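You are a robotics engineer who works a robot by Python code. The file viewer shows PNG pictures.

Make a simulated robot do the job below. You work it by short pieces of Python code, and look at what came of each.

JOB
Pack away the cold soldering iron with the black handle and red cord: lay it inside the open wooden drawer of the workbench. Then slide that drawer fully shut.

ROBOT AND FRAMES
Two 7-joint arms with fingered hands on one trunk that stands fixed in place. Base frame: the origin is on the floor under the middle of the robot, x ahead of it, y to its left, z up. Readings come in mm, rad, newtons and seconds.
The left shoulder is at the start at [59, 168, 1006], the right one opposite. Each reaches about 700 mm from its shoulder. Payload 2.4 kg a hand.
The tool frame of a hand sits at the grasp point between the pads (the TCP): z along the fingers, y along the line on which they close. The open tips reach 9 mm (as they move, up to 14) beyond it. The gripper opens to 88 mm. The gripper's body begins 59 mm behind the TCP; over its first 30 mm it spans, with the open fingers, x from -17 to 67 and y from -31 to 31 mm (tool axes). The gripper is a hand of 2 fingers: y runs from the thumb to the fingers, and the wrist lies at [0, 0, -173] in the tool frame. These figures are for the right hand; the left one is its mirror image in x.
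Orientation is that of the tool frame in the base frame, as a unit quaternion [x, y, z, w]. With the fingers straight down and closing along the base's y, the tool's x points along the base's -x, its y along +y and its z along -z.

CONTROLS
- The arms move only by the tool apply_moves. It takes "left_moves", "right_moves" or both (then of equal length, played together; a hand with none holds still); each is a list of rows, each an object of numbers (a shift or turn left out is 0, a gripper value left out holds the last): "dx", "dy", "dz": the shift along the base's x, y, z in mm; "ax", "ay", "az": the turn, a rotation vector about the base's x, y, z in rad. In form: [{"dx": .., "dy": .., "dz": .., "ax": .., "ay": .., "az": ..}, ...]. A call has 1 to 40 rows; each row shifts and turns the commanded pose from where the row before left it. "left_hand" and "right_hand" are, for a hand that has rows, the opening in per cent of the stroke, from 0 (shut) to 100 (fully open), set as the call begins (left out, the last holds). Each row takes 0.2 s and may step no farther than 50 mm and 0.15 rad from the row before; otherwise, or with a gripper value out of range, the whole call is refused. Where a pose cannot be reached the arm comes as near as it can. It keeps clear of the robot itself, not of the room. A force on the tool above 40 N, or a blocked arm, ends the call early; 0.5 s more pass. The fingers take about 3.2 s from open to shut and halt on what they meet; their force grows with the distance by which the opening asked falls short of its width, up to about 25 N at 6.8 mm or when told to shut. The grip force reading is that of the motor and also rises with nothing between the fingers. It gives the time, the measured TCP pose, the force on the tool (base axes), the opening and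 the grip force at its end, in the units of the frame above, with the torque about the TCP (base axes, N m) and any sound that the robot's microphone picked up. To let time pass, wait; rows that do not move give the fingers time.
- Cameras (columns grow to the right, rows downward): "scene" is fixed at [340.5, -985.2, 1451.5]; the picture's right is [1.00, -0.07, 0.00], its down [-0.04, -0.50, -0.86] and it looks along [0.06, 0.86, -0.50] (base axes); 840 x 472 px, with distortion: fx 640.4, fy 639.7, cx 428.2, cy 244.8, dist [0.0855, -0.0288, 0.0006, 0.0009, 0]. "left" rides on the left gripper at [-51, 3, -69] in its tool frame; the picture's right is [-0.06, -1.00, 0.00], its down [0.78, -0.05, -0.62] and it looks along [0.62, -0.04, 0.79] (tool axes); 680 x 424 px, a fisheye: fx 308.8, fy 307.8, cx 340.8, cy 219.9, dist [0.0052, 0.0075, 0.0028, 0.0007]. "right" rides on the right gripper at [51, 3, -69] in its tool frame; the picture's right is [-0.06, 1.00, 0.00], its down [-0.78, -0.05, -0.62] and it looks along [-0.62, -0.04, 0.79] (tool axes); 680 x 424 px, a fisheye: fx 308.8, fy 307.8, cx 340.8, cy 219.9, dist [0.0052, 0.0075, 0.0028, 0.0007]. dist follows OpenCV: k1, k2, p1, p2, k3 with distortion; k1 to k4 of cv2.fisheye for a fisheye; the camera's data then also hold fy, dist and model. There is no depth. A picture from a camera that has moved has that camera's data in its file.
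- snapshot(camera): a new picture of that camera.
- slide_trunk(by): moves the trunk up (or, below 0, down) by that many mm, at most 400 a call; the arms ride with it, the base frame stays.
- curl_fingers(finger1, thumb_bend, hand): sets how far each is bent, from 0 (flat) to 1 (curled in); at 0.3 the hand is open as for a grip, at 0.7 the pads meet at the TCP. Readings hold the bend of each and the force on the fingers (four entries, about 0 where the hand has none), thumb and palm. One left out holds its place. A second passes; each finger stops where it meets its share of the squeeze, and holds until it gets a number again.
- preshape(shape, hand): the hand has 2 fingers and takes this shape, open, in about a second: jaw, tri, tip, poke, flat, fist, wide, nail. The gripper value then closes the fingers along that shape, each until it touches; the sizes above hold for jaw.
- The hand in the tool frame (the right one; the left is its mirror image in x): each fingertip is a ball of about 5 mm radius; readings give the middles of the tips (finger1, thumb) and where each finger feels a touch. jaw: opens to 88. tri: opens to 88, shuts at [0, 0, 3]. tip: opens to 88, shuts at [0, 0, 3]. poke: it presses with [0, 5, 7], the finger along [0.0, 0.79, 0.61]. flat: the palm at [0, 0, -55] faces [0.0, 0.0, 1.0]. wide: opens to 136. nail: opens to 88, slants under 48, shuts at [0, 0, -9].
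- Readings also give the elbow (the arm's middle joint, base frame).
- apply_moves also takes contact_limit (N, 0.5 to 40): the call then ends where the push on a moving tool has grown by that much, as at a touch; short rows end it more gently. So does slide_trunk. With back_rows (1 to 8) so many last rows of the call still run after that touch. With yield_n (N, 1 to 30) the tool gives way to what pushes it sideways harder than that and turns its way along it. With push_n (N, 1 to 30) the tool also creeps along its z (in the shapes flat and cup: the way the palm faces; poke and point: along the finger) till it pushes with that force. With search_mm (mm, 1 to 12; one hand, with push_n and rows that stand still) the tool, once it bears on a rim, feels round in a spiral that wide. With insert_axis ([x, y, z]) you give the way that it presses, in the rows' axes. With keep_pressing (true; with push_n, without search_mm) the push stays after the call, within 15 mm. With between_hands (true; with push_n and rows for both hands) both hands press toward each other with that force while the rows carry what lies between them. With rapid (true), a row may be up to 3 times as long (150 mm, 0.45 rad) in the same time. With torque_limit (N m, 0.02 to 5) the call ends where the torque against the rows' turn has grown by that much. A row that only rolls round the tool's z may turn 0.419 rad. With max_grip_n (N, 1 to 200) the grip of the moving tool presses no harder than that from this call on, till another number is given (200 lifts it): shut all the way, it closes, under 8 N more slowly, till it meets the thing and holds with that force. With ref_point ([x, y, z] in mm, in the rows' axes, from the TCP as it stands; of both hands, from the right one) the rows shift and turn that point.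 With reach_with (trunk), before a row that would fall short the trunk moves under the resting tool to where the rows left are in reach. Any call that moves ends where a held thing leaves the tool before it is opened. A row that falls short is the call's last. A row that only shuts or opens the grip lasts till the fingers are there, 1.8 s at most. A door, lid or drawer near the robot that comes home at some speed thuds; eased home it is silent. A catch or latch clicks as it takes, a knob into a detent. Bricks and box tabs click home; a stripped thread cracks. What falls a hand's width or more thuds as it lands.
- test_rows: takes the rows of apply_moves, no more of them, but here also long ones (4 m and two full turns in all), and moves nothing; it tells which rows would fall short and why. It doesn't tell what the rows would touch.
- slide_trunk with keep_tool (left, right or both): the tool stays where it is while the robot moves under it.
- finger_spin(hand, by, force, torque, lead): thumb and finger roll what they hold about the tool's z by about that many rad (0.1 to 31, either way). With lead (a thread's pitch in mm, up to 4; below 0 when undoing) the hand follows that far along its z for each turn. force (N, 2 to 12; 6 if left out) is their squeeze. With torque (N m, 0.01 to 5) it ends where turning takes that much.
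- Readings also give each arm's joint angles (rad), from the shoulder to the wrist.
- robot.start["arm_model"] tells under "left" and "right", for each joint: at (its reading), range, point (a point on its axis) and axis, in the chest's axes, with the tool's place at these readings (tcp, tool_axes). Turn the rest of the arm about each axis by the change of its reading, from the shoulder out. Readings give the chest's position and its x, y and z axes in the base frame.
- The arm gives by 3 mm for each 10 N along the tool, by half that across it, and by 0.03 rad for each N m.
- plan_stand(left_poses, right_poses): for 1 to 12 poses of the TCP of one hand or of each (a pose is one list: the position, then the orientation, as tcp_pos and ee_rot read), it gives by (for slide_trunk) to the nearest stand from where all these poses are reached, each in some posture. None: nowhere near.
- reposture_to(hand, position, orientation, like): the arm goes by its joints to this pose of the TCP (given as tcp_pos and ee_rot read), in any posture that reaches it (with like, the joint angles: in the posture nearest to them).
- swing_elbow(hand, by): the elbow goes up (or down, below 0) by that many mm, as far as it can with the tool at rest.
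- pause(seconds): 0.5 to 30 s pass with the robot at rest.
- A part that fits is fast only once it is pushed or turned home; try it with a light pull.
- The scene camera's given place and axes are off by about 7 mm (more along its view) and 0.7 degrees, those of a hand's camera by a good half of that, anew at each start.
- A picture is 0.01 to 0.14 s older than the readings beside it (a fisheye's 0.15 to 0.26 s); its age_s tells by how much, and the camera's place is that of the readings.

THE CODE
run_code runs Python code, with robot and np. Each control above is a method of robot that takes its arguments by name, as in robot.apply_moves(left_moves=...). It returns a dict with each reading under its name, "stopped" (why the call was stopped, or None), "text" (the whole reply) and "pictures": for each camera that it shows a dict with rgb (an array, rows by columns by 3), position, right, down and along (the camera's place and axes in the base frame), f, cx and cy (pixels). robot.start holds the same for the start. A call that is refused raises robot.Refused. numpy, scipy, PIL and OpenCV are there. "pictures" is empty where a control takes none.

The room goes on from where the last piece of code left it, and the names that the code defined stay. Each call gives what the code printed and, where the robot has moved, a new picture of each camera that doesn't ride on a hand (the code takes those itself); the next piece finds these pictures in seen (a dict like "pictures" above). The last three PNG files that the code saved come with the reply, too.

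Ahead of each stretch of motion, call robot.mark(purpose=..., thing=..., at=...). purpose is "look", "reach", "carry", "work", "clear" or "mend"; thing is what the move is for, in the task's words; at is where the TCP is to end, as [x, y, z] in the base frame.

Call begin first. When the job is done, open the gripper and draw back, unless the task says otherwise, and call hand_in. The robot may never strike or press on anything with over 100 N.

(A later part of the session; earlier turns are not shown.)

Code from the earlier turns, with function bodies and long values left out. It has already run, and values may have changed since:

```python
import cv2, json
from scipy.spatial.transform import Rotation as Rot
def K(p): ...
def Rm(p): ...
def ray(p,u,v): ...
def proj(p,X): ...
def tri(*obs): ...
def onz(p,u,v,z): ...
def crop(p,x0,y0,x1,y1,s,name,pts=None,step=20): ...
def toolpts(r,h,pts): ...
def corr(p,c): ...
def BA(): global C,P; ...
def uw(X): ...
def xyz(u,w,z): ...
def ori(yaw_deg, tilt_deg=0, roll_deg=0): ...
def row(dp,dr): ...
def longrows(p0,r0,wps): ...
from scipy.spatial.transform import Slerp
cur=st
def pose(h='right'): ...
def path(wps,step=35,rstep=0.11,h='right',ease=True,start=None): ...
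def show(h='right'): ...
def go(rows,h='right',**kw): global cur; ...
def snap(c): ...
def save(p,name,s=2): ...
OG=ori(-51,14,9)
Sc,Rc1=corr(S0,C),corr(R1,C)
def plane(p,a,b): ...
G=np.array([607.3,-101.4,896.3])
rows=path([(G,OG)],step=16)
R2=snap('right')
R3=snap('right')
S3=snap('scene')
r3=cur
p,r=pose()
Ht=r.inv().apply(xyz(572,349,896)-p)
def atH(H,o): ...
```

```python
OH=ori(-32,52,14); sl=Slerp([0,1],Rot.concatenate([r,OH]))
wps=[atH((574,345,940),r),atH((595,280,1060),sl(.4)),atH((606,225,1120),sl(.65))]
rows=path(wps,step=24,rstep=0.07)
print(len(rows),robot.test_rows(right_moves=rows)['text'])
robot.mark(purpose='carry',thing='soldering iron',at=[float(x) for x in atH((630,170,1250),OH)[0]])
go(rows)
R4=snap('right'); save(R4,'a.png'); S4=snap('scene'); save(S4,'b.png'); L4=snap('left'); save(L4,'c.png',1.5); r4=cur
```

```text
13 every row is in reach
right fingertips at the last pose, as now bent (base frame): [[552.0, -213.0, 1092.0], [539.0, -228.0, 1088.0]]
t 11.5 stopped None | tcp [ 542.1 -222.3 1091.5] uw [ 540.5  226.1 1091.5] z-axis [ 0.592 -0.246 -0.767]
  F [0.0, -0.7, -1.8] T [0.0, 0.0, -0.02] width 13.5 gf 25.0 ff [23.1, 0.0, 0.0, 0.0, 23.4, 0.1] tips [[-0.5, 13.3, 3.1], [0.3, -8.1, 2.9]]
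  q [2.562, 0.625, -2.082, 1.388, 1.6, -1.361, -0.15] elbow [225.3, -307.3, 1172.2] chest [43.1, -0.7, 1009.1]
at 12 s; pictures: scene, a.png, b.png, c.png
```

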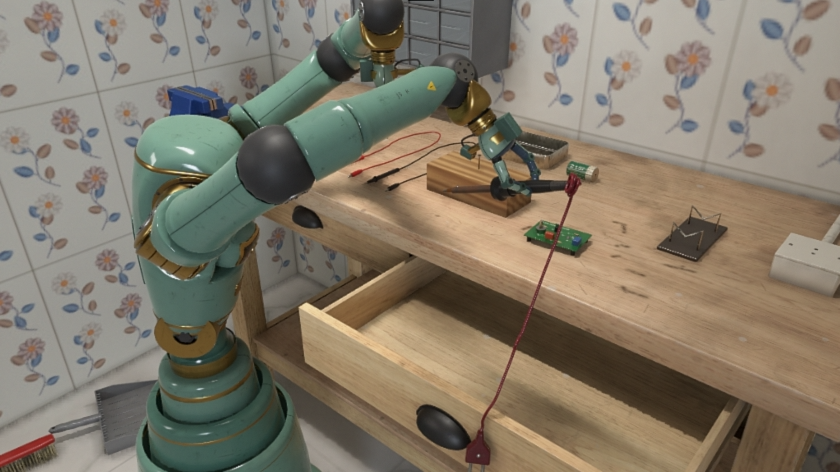

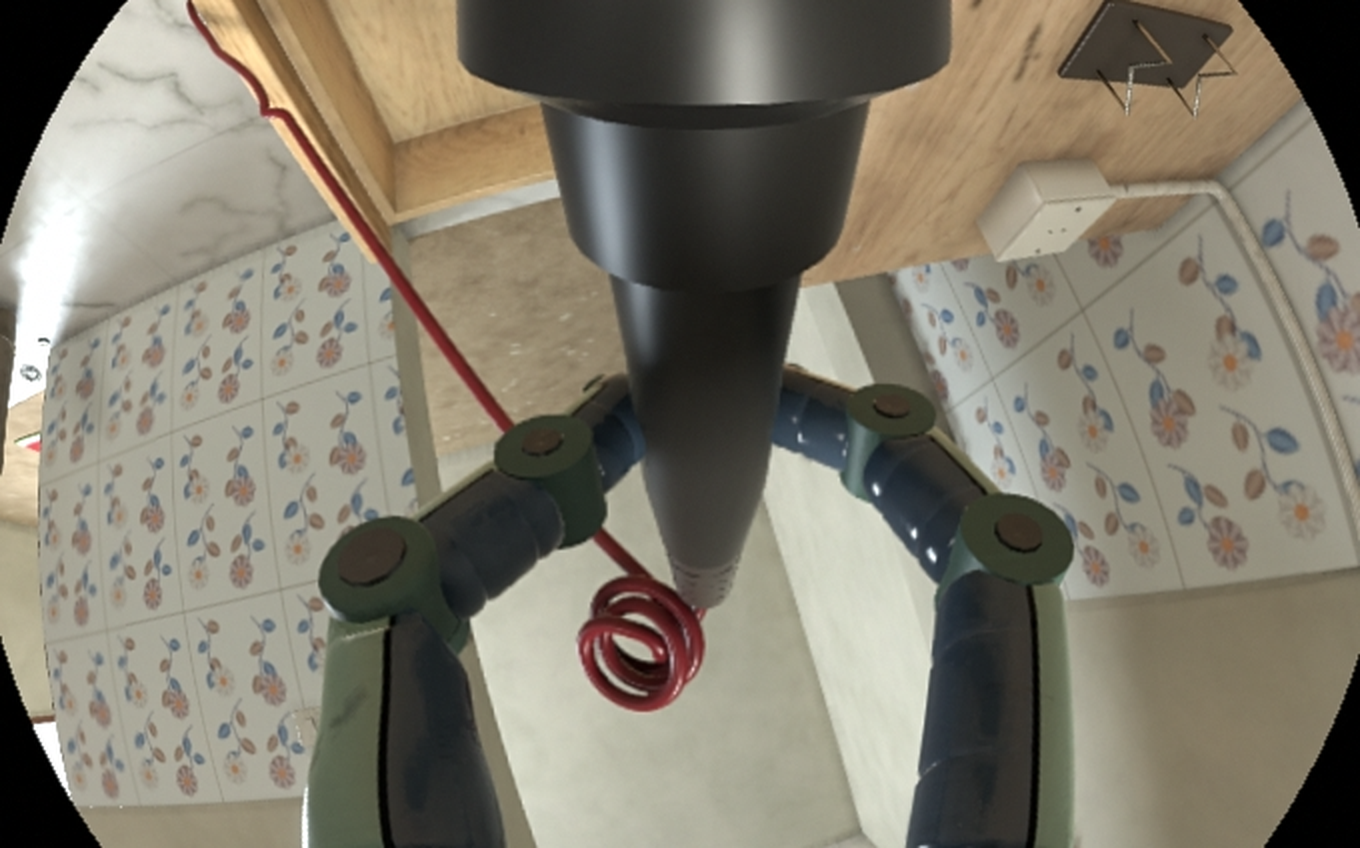

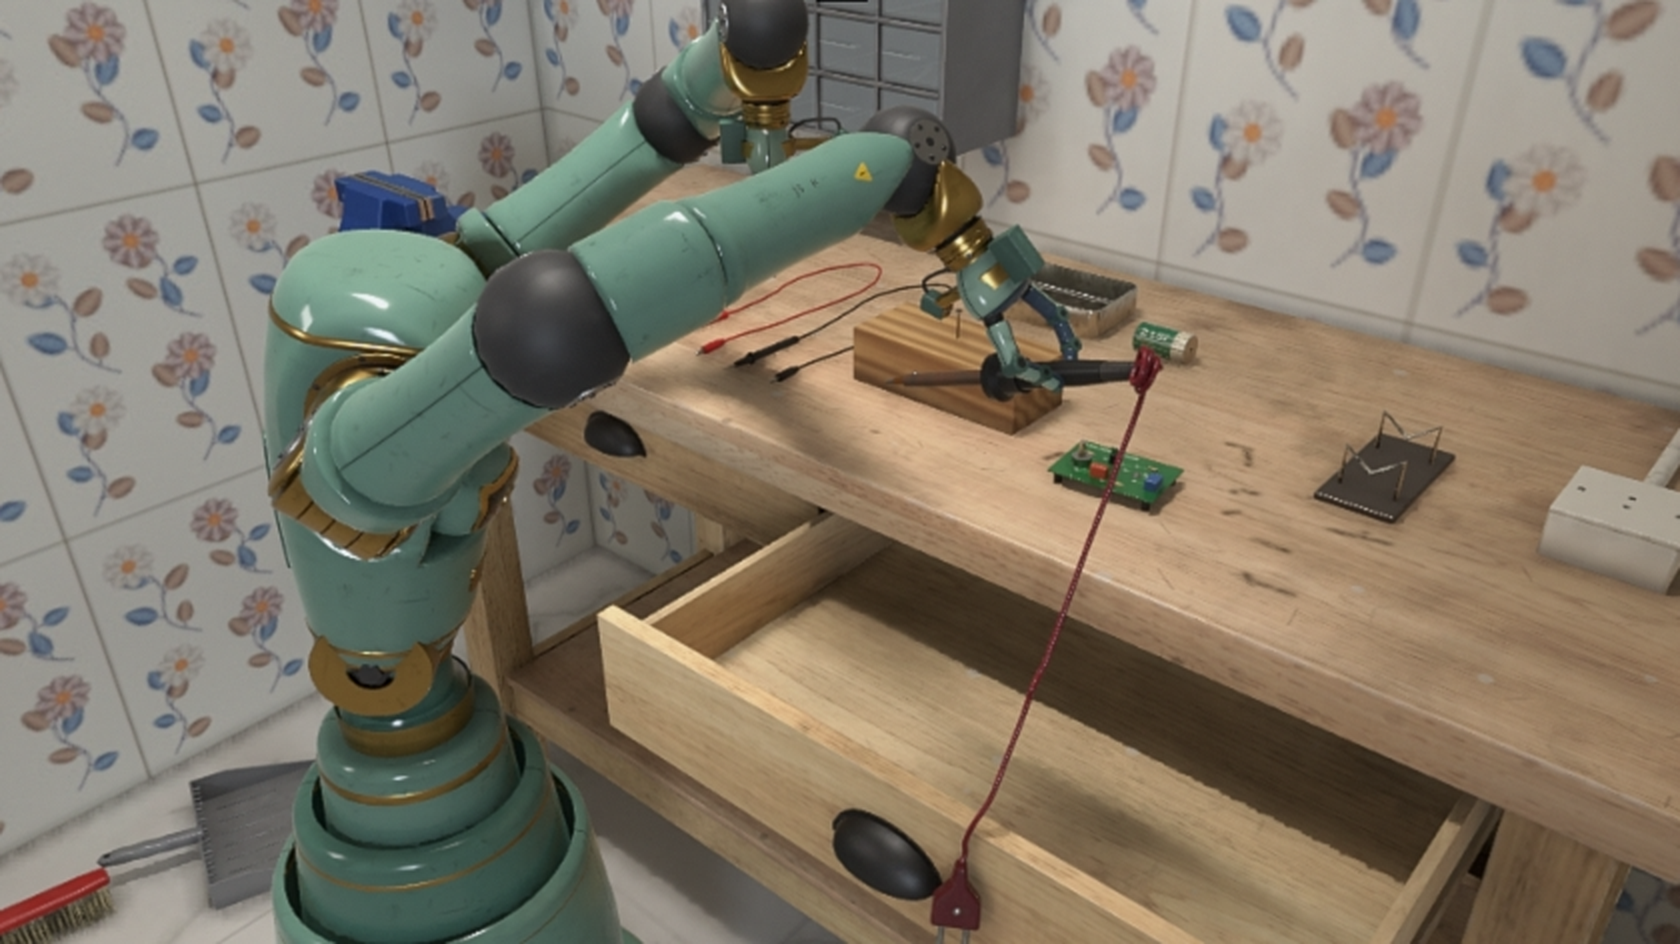

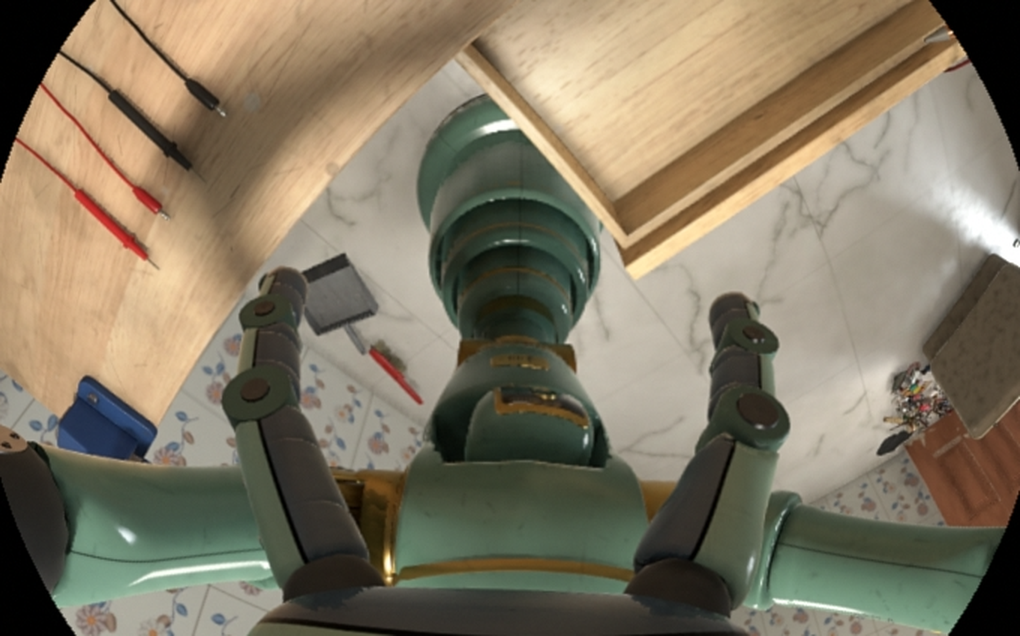

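```python
wps=[atH((613,160,1183),sl(.9)),atH((620,128,1238),OH),atH((626,128,1275),OH)]
rows=path(wps,step=18,rstep=0.06)
nxt=longrows(*wps[-1],[atH((720,200,1255),OH),atH((745,205,1160),OH)])
print(len(rows),robot.test_rows(right_moves=rows+nxt)['text'])
robot.mark(purpose='carry',thing='soldering iron',at=[float(x) for x in wps[-1][0]])
go(rows)
R5=snap('right'); save(R5,'a.png',1.5); S5=snap('scene'); save(S5,'b.png'); r5=cur
```

```text
13 right hand would fall short: row 14 (row 14: the arm is stretched; short by 17.0 mm and 0.0 rad; another posture of the arm reaches the last pose; with reach_with the robot looks for a place from which the rows are in reach)
right fingertips at the last pose, as now bent (base frame): [[640.0, -331.0, 1121.0], [629.0, -348.0, 1116.0]]
t 14.4 stopped None | tcp [ 492.  -310.9 1233.8] uw [ 567.7  128.1 1233.8] z-axis [ 0.75  -0.291 -0.594]
  F [1.0, 0.4, -1.6] T [-0.04, 0.0, -0.01] width 13.5 gf 25.2 ff [23.1, 0.0, 0.1, 0.0, 23.3, 0.0] tips [[-0.5, 13.3, 3.1], [0.3, -8.1, 2.9]]
  q [2.695, 0.784, -1.801, 1.234, 1.408, -1.541, -0.569] elbow [181.9, -339.2, 1175.7] chest [42.8, -0.9, 1009.4]
at 16 s; pictures: scene, a.png, b.png
```

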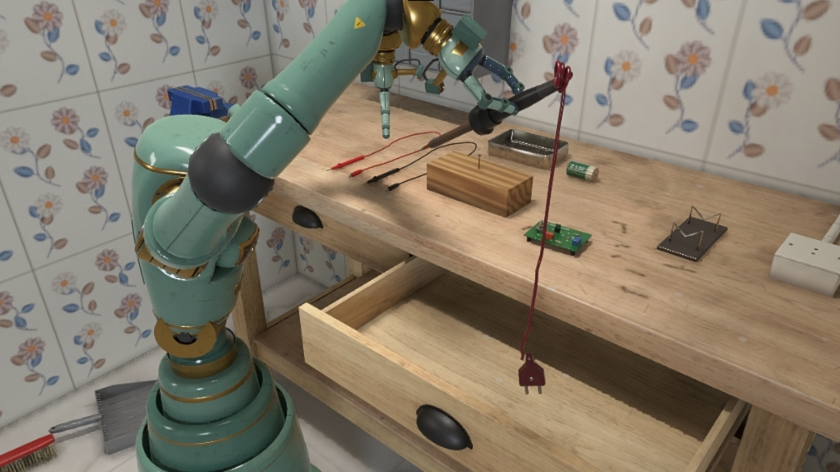

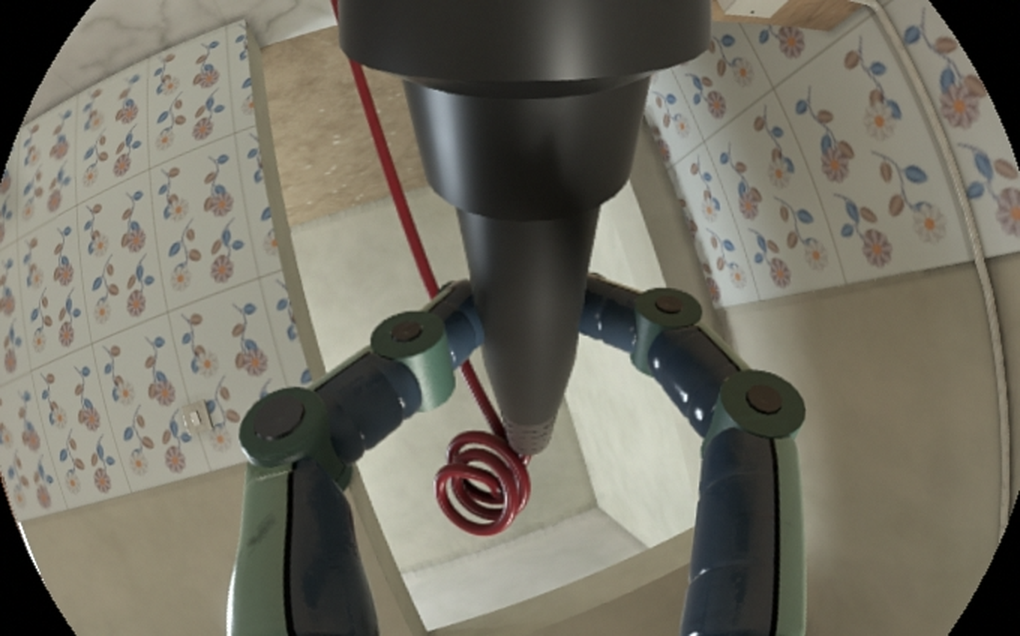

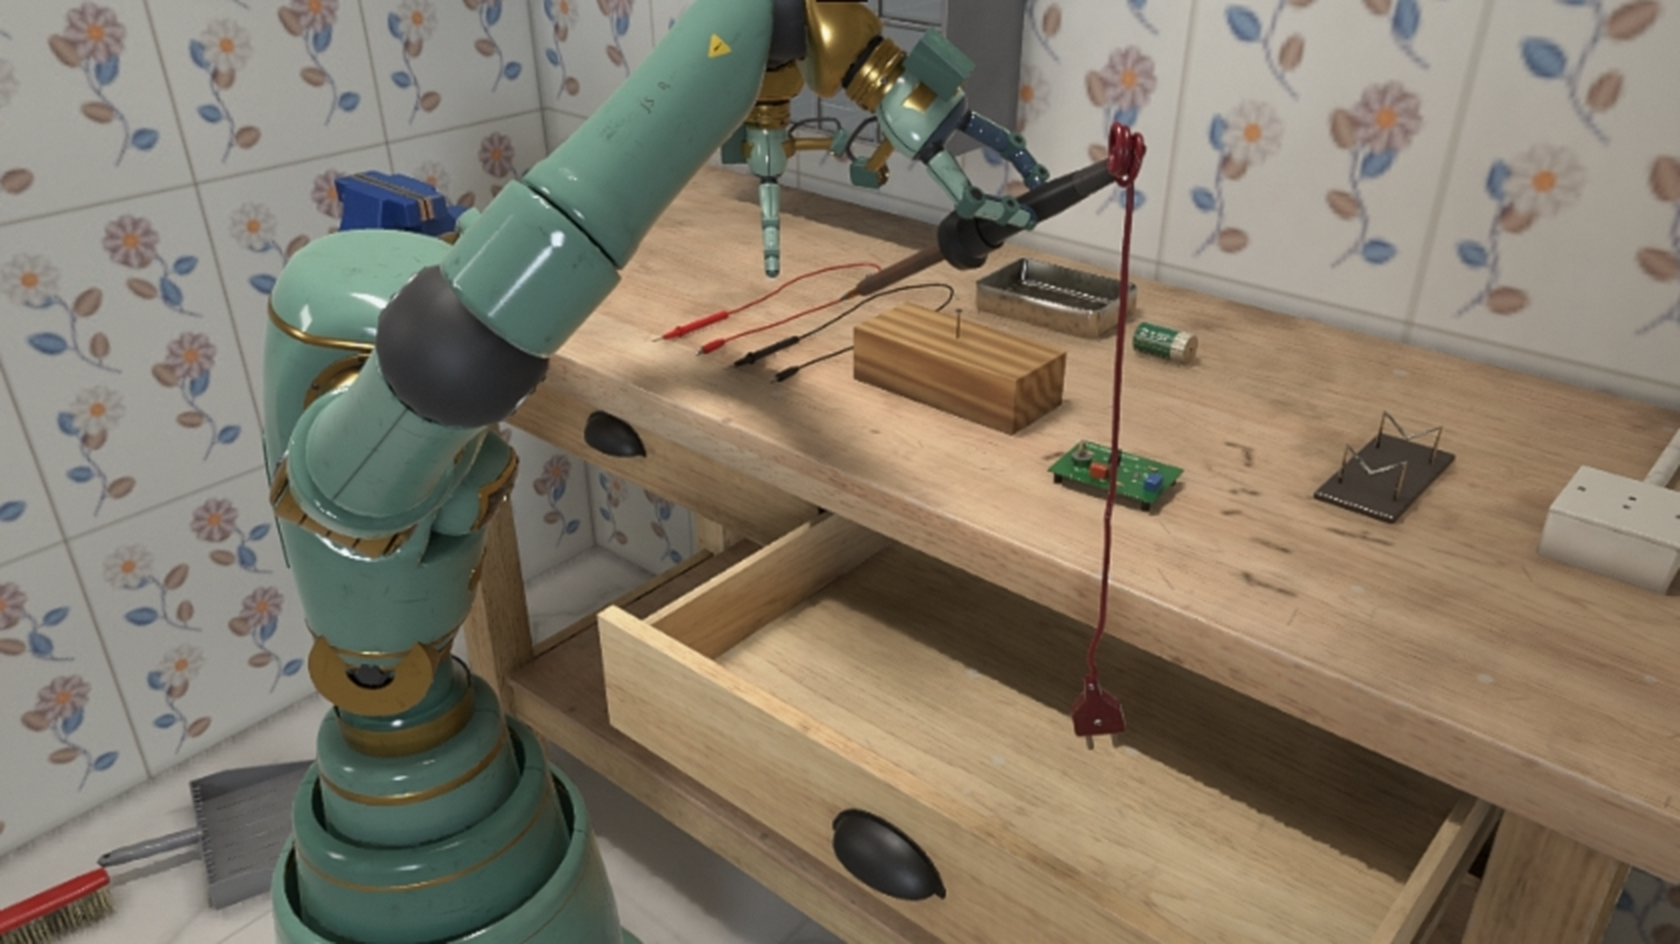

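```python
def plugpx(p,box=(440,300,660,460)):
    a=p['rgb'].astype(int); m=((a[...,0]>1.9*a[...,1])&(a[...,0]>50)).astype(np.uint8)
    mm=np.zeros_like(m); mm[box[1]:box[3],box[0]:box[2]]=1; m=cv2.morphologyEx(m*mm,cv2.MORPH_OPEN,np.ones((6,6),np.uint8))
    ys,xs=np.nonzero(m); return (xs.mean(),ys.mean()) if len(xs) else None
for i in range(8):
    r_=robot.snapshot(camera='scene'); s=r_['pictures']['scene']; q=plugpx(s)
    print(r_.get('time_s'),np.round(q,1),uw(onz(Sc,*q,888)))
OP=ori(-45,12,5)
p,r=pose(); sl=Slerp([0,1],Rot.concatenate([r,OP]))
wps=[atH((675,185,1250),r),atH((735,205,1190),r),atH((745,208,1140),r),atH((715,208,1040),sl(.2)),atH((630,205,910),sl(.6)),atH((530,200,800),OP),atH((495,200,750),OP),atH((493,200,735),OP)]
print(robot.test_rows(right_moves=longrows(p,r,wps))['text'])
tipT=Rot.from_quat(r3['right_ee_rot']).inv().apply(xyz(345,378,908)-np.array(r3['right_tcp_pos']))
for a,o in wps: print(uw(a),'tip',uw(a+o.apply(tipT)),'wrist',uw(a+o.apply([0,0,-173])))
```

```text
None [520.1 381.4] [627.2  99.6 888. ]
None [540.4 362.4] [627.4 148.3 888. ]
None [534.1 371.9] [631.  126.9 888. ]
None [519.1 376.8] [621.5 105.9 888. ]
None [547.7 360.4] [632.6 158.3 888. ]
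None [528.7 376.7] [630.7 114.3 888. ]
None [527.6 371.3] [624.1 122.2 888. ]
None [547.5 363.3] [635.5 152.9 888. ]
every row is in reach
right fingertips at the last pose, as now bent (base frame): [[451.0, -149.0, 738.0], [436.0, -164.0, 735.0]]
[ 617.8  185.1 1209.2] tip [ 483.9  181.5 1123.6] wrist [ 490.5  129.  1312. ]
[ 677.8  205.1 1149.2] tip [ 543.9  201.5 1063.6] wrist [ 550.5  149.  1252. ]
[ 687.8  208.1 1099.2] tip [ 553.9  204.5 1013.6] wrist [ 560.5  152.  1202. ]
[ 652.9  207.5 1007.2] tip [508.7 203.2 940.4] wrist [ 539.6  159.  1128.6]
[561.4 204.9 894.8] tip [404.6 202.1 869. ] wrist [ 483.3  172.9 1045.8]
[459.9 202.  803.4] tip [301.8 205.  820.1] wrist [423.9 187.3 972. ]
[424.9 202.  753.4] tip [266.8 205.  770.1] wrist [388.9 187.3 922. ]
[422.9 202.  738.4] tip [264.8 205.  755.1] wrist [386.9 187.3 907. ]
at 23 s; pictures: scene
```

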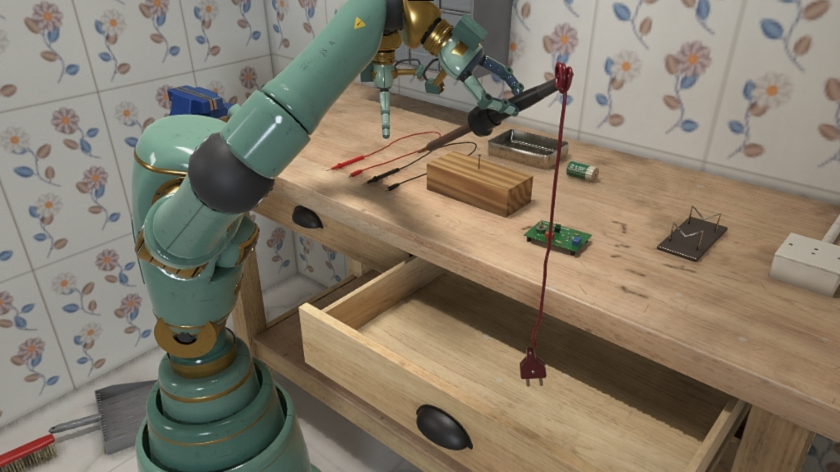

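```python
rows=path(wps[:5],step=22,rstep=0.07)
print(len(rows),robot.test_rows(right_moves=rows)['text'])
robot.mark(purpose='carry',thing='soldering iron',at=[float(x) for x in wps[-1][0]])
go(rows)
R6=snap('right'); save(R6,'a.png',2); S6=snap('scene'); save(S6,'b.png'); r6=cur
```

```text
23 every row is in reach
right fingertips at the last pose, as now bent (base frame): [[550.0, -245.0, 895.0], [537.0, -260.0, 891.0]]
t 29.5 stopped None | tcp [ 541.5 -253.5  894.4] uw [562.1 203.6 894.4] z-axis [ 0.449 -0.191 -0.873]
  F [-0.1, 0.1, -1.4] T [-0.03, -0.02, -0.04] width 13.2 gf 25.3 ff [24.8, 0.1, 0.0, 0.1, 24.9, 0.0] tips [[-0.5, 11.8, 2.2], [-0.4, -8.8, 2.8]]
  q [2.108, 0.84, -1.984, 1.576, 1.347, -1.225, -0.044] elbow [249.8, -351.2, 1069.3] chest [43.1, -1.0, 1009.3]
at 30 s; pictures: scene, a.png, b.png
```

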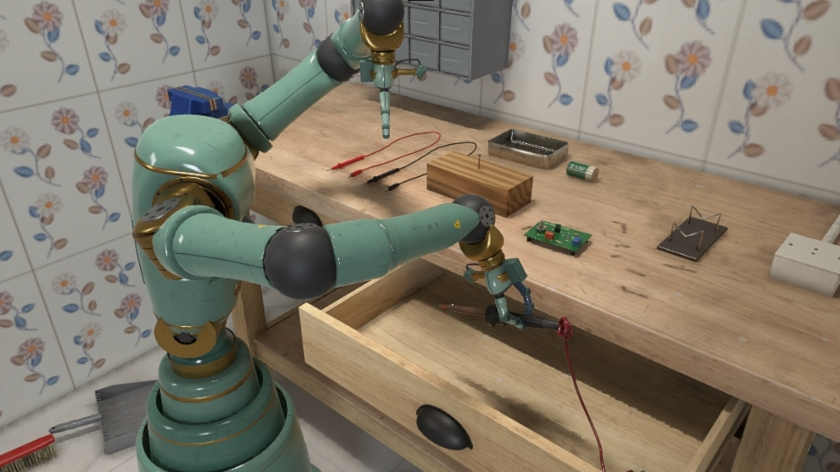

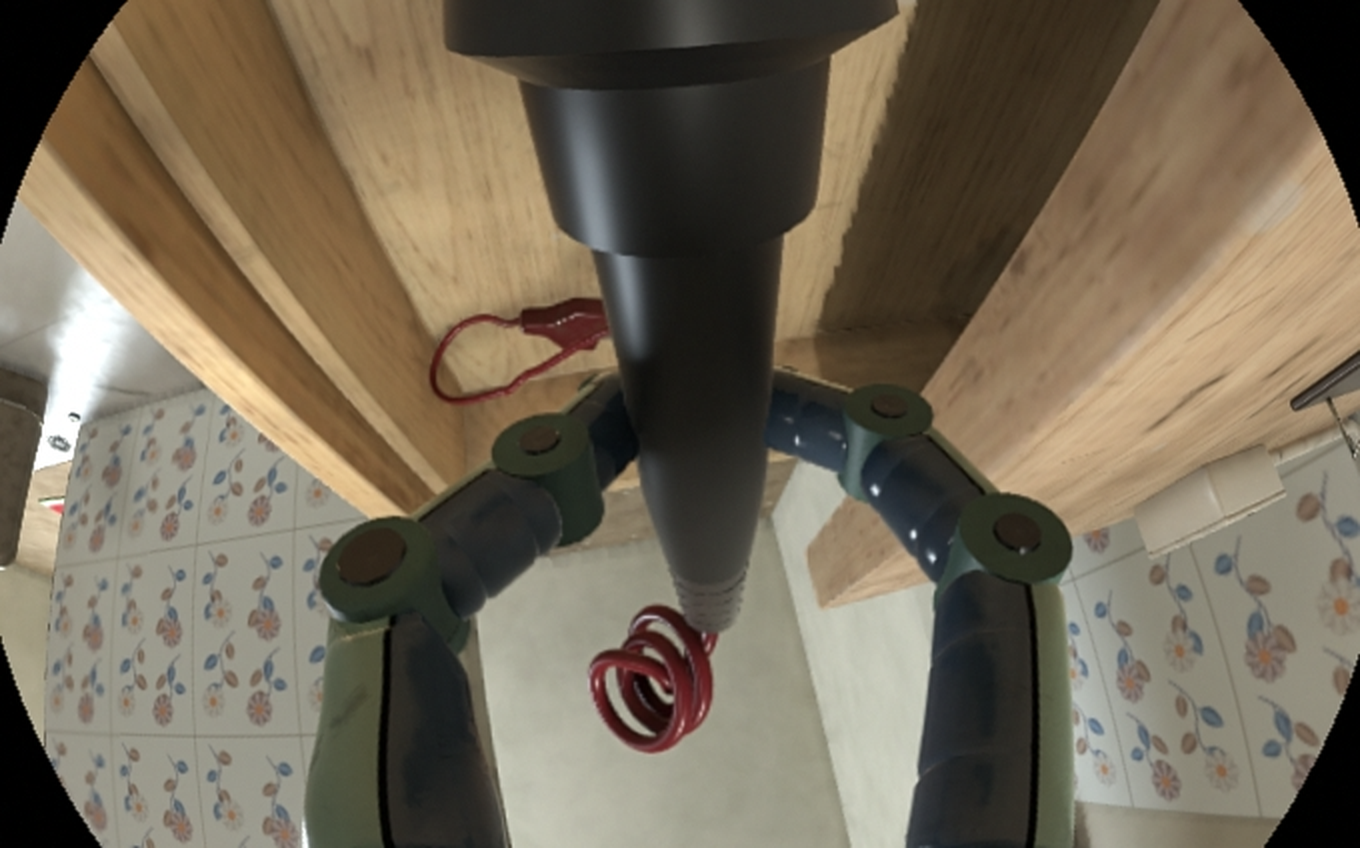

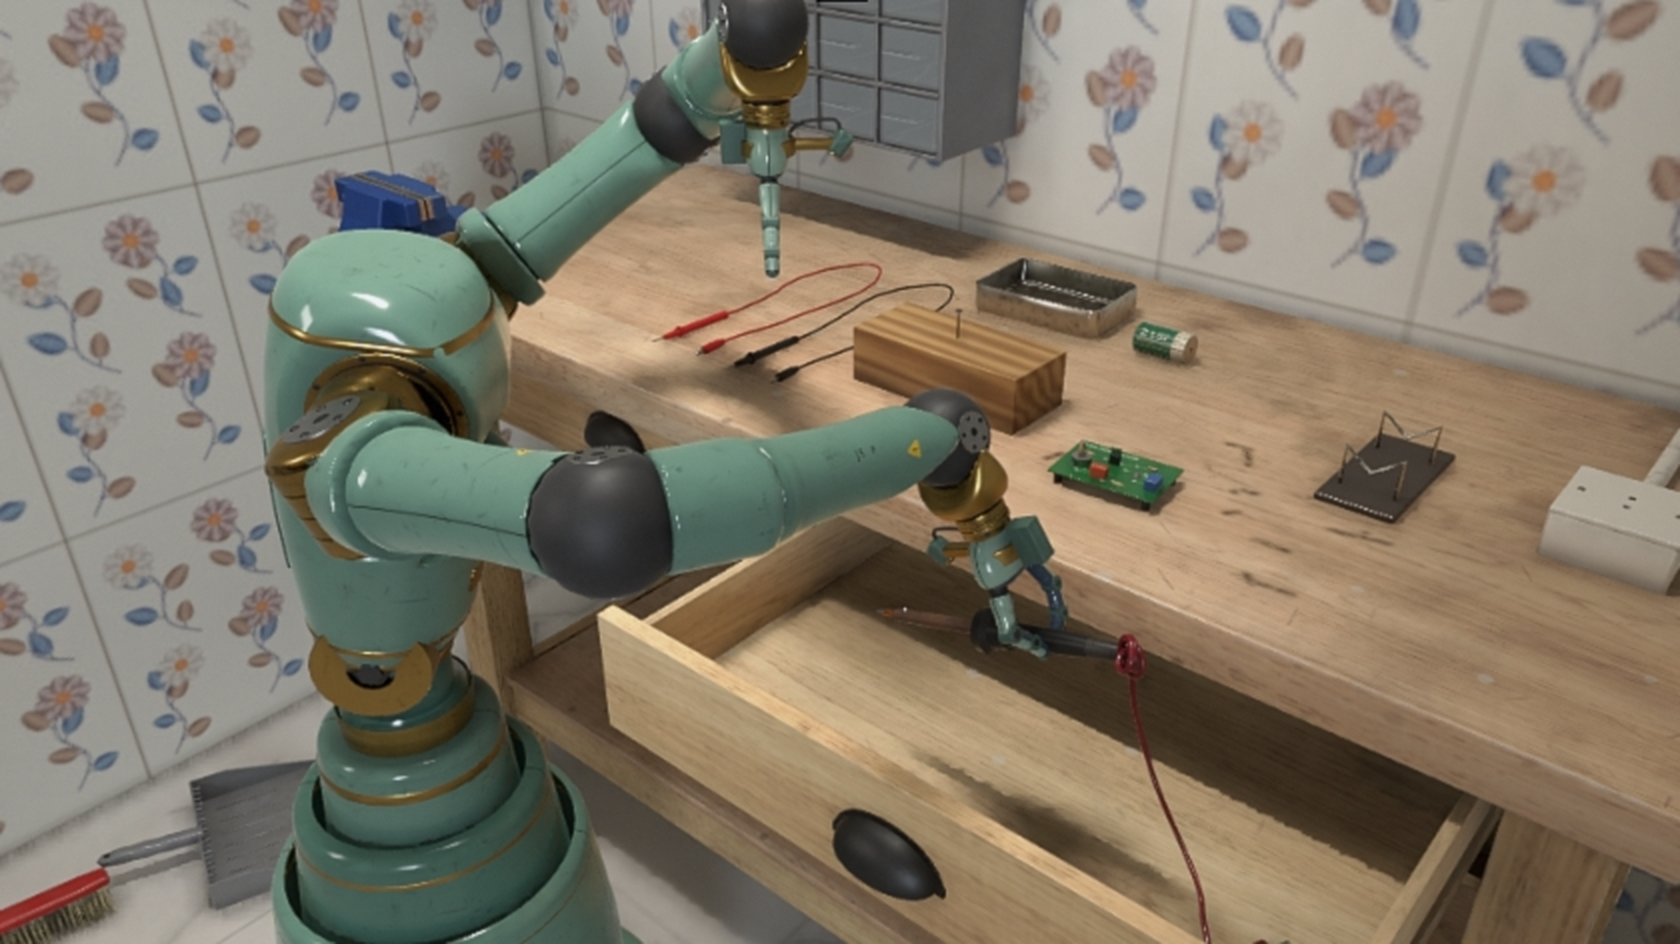

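```python
p,r=pose(); Rc6=corr(R6,C)
he=tri((Sc,561,327),(Rc6,357,315)); print(he, r.inv().apply(he[0]-p))
he3=tri((Sc,574,278),(corr(R3,C),351.5,303.5)); print(he3,Rot.from_quat(r3['right_ee_rot']).inv().apply(he3[0]-np.array(r3['right_tcp_pos'])))
o,d=ray(Sc,438.5,306); yv=r.apply([0,1,0]); t=(np.dot(p,yv)-np.dot(o,yv))/np.dot(d,yv); tp=o+t*d
print('tip',uw(tp),r.inv().apply(tp-p),'before',tipT, 'len',np.linalg.norm(tp-he[0]))
print('plug',uw(onz(Rc6,290,160,730)),'loop',uw(onz(Rc6,217,190,725)))
```

```text
(array([ 587.1, -293.2,  912.5]), [2.3, 2.3]) [-61.867   2.359  12.247]
(array([ 647.5, -151.5,  896.7]), [0.6, 0.6]) [-61.124  -1.257  15.493]
tip [411.4 198.7 852.3] [153.163  -0.    -32.367] before [151.227   4.443 -48.823] len 219.62158147090727
plug [756.6 187.4 730. ] loop [794.9  93.4 725. ]
at 30 s; pictures: none, as the robot has not moved
```

```python
OP=ori(-45,6,3); sl=Slerp([0,1],Rot.concatenate([r,OP]))
wps=[(xyz(475,204,815),sl(.8)),(xyz(440,205,770),OP),(xyz(436,205,748),OP)]
rows=path(wps,step=22,rstep=0.07)
print(len(rows),robot.test_rows(right_moves=rows+[row([0,0,-22],[0,0,0])])['text'])
robot.mark(purpose='carry',thing='soldering iron',at=[float(x) for x in xyz(436,205,734)])
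go(rows)
if cur['stopped'] is None:
    go([row([0,0,-2.5],[0,0,0])]*9,contact_limit=3)
R7=snap('right'); save(R7,'a.png',2); S7=snap('scene'); save(S7,'b.png'); r7=cur; L7=snap('left'); save(L7,'c.png',1.5)
```

```text
11 every row is in reach
right fingertips at the last pose, as now bent (base frame): [[463.0, -154.0, 725.0], [448.0, -169.0, 723.0]]
t 32.8 stopped None | tcp [ 452.7 -160.   748.1] uw [433.2 207.  748.1] z-axis [ 0.113 -0.036 -0.993]
  F [0.5, -0.1, -0.9] T [-0.05, -0.02, 0.03] width 13.2 gf 24.9 ff [23.8, 0.1, 0.0, 0.0, 23.5, 0.0] tips [[-0.1, 14.3, 4.3], [-0.3, -6.6, 1.4]]
  q [1.824, 0.733, -2.014, 1.724, 1.459, -1.154, 0.241] elbow [276.4, -327.4, 1013.2] chest [43.2, -0.7, 1009.0]
t 35.0 stopped stopped in row 8 (right hand): the force on the tool changed by as much as was asked; the commanded pose now lies on the row's line, as far along as the tool got | tcp [ 454.8 -161.4  733.2] uw [435.7 207.5 733.2] z-axis [ 0.113 -0.036 -0.993]
  F [-0.1, 0.1, -0.8] T [-0.01, -0.02, -0.04] width 13.2 gf 24.6 ff [23.2, 0.0, 0.0, 0.0, 22.1, 0.1] tips [[0.3, 12.6, 3.2], [-0.3, -6.6, 1.4]]
  q [1.789, 0.723, -2.019, 1.7, 1.436, -1.127, 0.241] elbow [278.1, -326.0, 1008.8] chest [43.2, -0.7, 1009.0]
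at 35 s; pictures: scene, a.png, b.png, c.png
```

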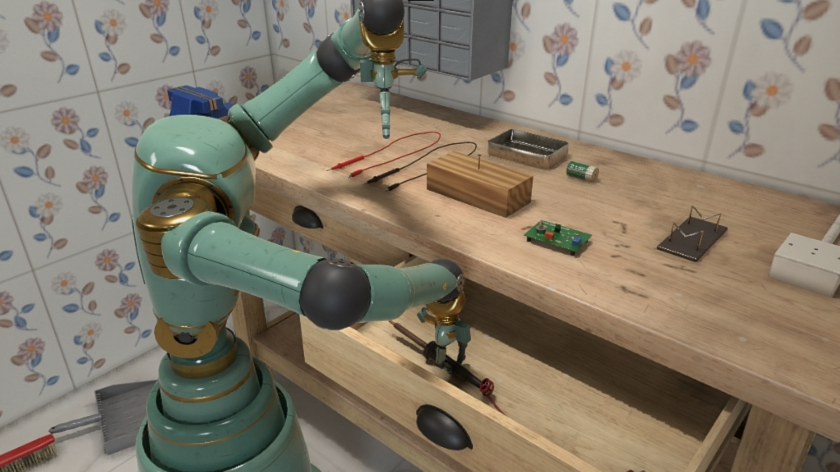

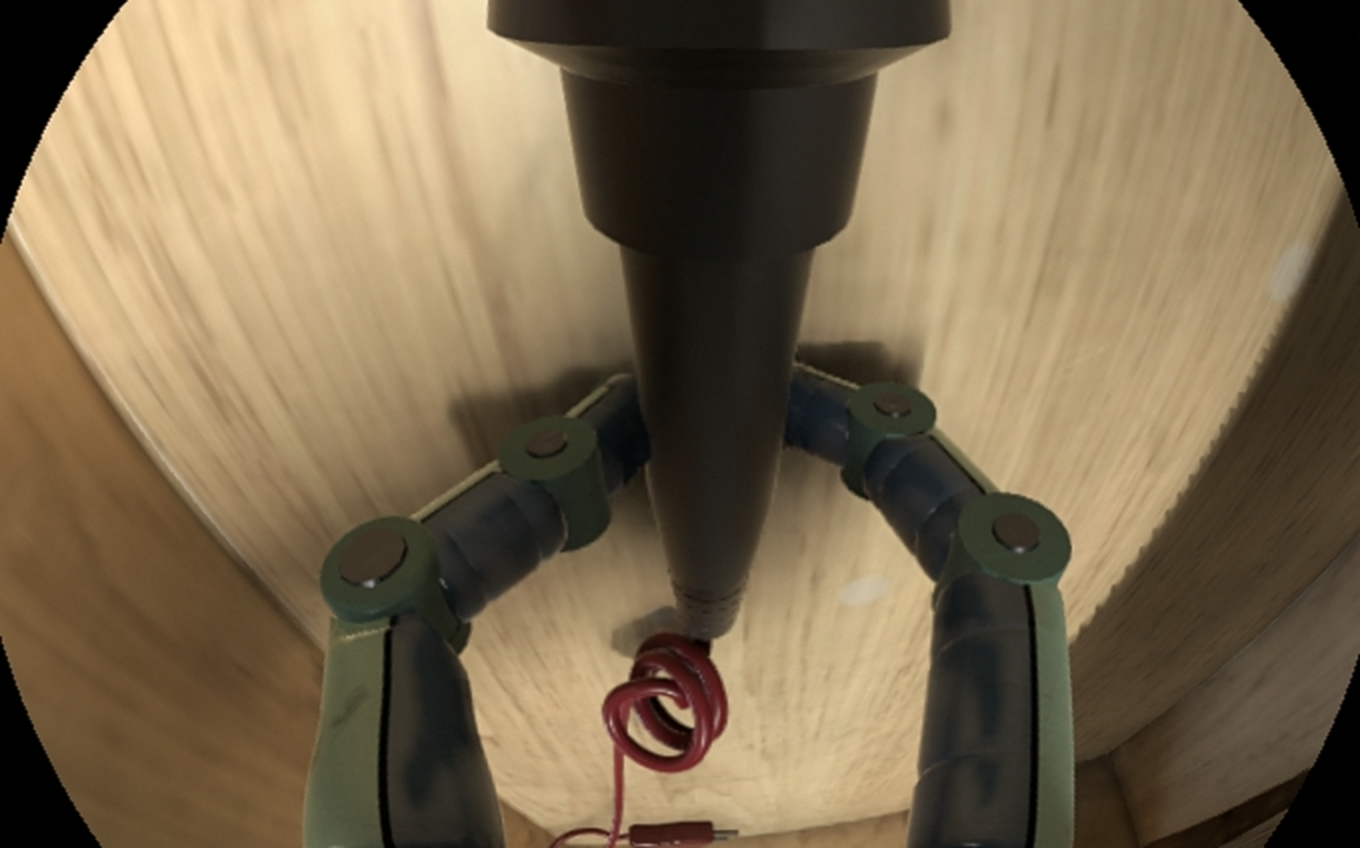

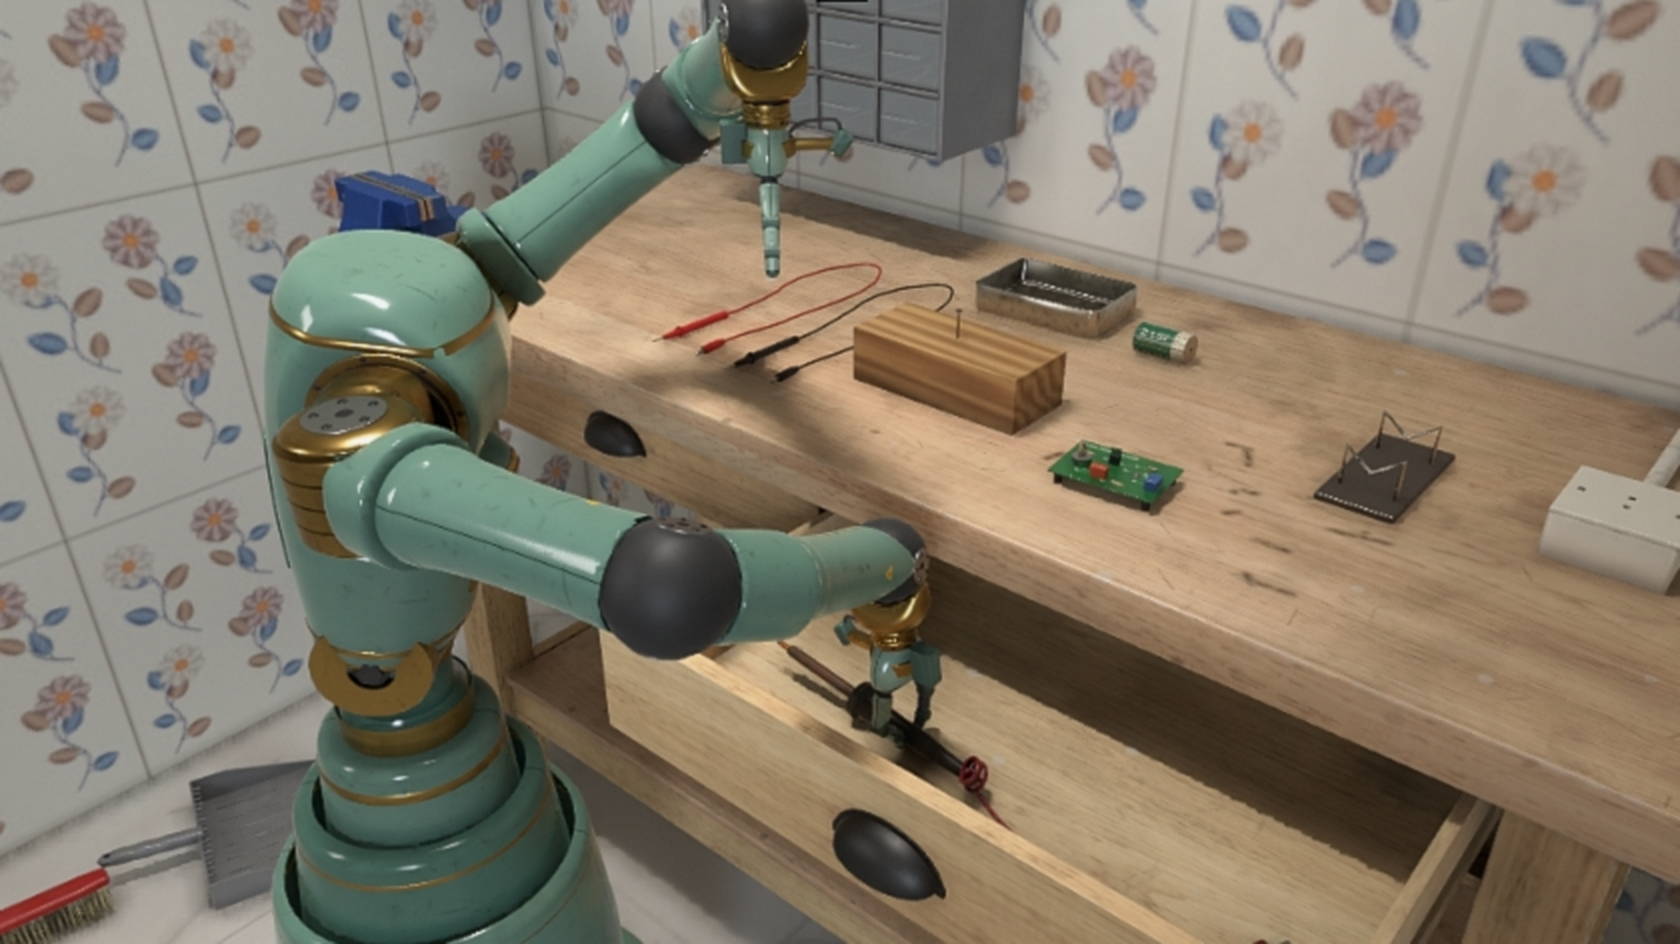

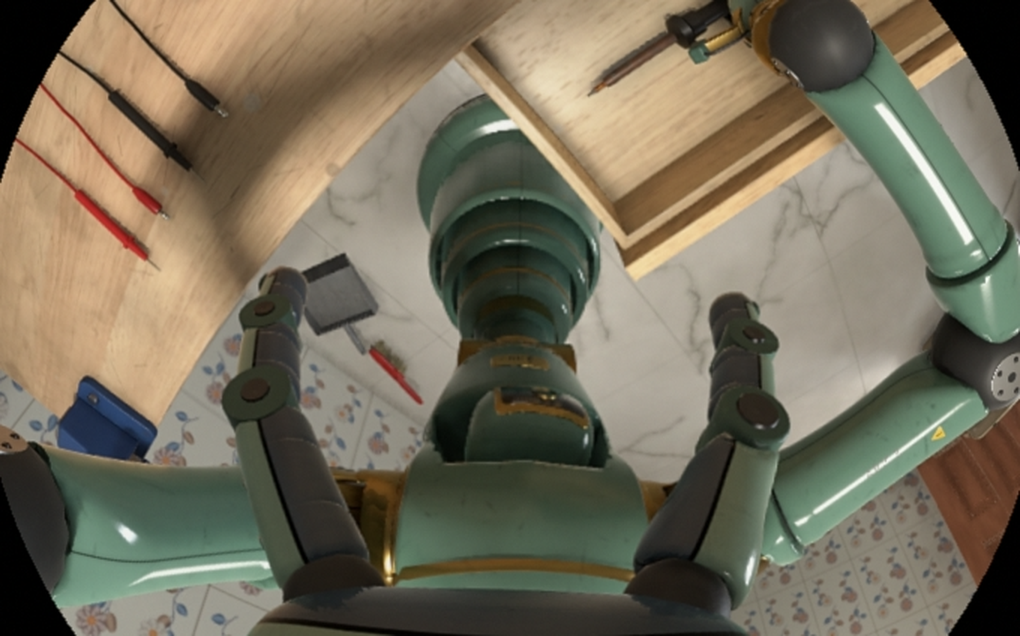

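```python
print('left pull',uw(onz(Sc,323,227.5,752)))
p,r=pose()
OQ=ori(-45,6,62); sl=Slerp([0,1],Rot.concatenate([r,OQ]))
wA=[(p+[0,0,45],r),(xyz(436,185,850),sl(.1)),(xyz(436,150,875),sl(.25))]
wB=[(xyz(436,70,872),sl(.55)),(xyz(436,28,830),sl(.85)),(xyz(436,30,775),OQ),(xyz(436,52,762),OQ)]
print(robot.test_rows(right_moves=longrows(p,r,wA+wB+[(xyz(436,200,762),OQ),(xyz(436,345,762),OQ)]))['text'])
robot.mark(purpose='clear',thing='soldering iron',at=[float(x) for x in wA[-1][0]])
go([row([0,0,0],[0,0,0])],right_hand=48)
go(path(wA,step=28,rstep=0.09))
R8=snap('right'); save(R8,'a.png',2); S8=snap('scene'); save(S8,'b.png'); r8=cur
crop(S8,240,170,440,290,6,'c.png',step=10)
```

```text
left pull [-73.5 376.  752. ]
right hand would fall short: row 8, 9 (row 8: joint 3, 5 at its end (1 is at the shoulder); short by 121.0 mm and 0.0 rad; another posture of the arm reaches the last pose; with reach_with the robot looks for a place from which the rows are in reach)
right fingertips at the last pose, as now bent (base frame): [[558.0, -59.0, 774.0], [550.0, -67.0, 757.0]]
t 36.1 stopped None | tcp [ 454.8 -161.4  733.5] uw [435.7 207.5 733.5] z-axis [ 0.113 -0.036 -0.993]
  F [0.3, 1.4, 0.1] T [-0.02, 0.0, -0.04] width 42.0 gf 0.1 ff [0.0, 0.0, 0.1, 0.0, 0.0, 0.0] tips [[0.7, 25.8, 3.9], [0.4, -27.6, 3.3]]
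  q [1.789, 0.723, -2.018, 1.7, 1.436, -1.129, 0.239] elbow [278.1, -326.0, 1008.8] chest [43.1, -0.7, 1009.0]
t 38.2 stopped None | tcp [ 414.1 -202.8  876.1] uw [436.2 149.4 876.1] z-axis [ 0.29   0.143 -0.946]
  F [-0.7, -0.2, -0.2] T [0.0, 0.03, 0.0] width 42.0 gf 0.0 ff [0.0, 0.0, 0.0, 0.0, 0.0, 0.0] tips [[0.7, 25.8, 3.9], [0.4, -27.6, 3.3]]
  q [2.103, 1.164, -1.874, 2.093, 1.567, -1.241, 0.164] elbow [183.6, -406.8, 1045.9] chest [42.7, -1.1, 1008.7]
at 38 s; pictures: scene, a.png, b.png, c.png
```

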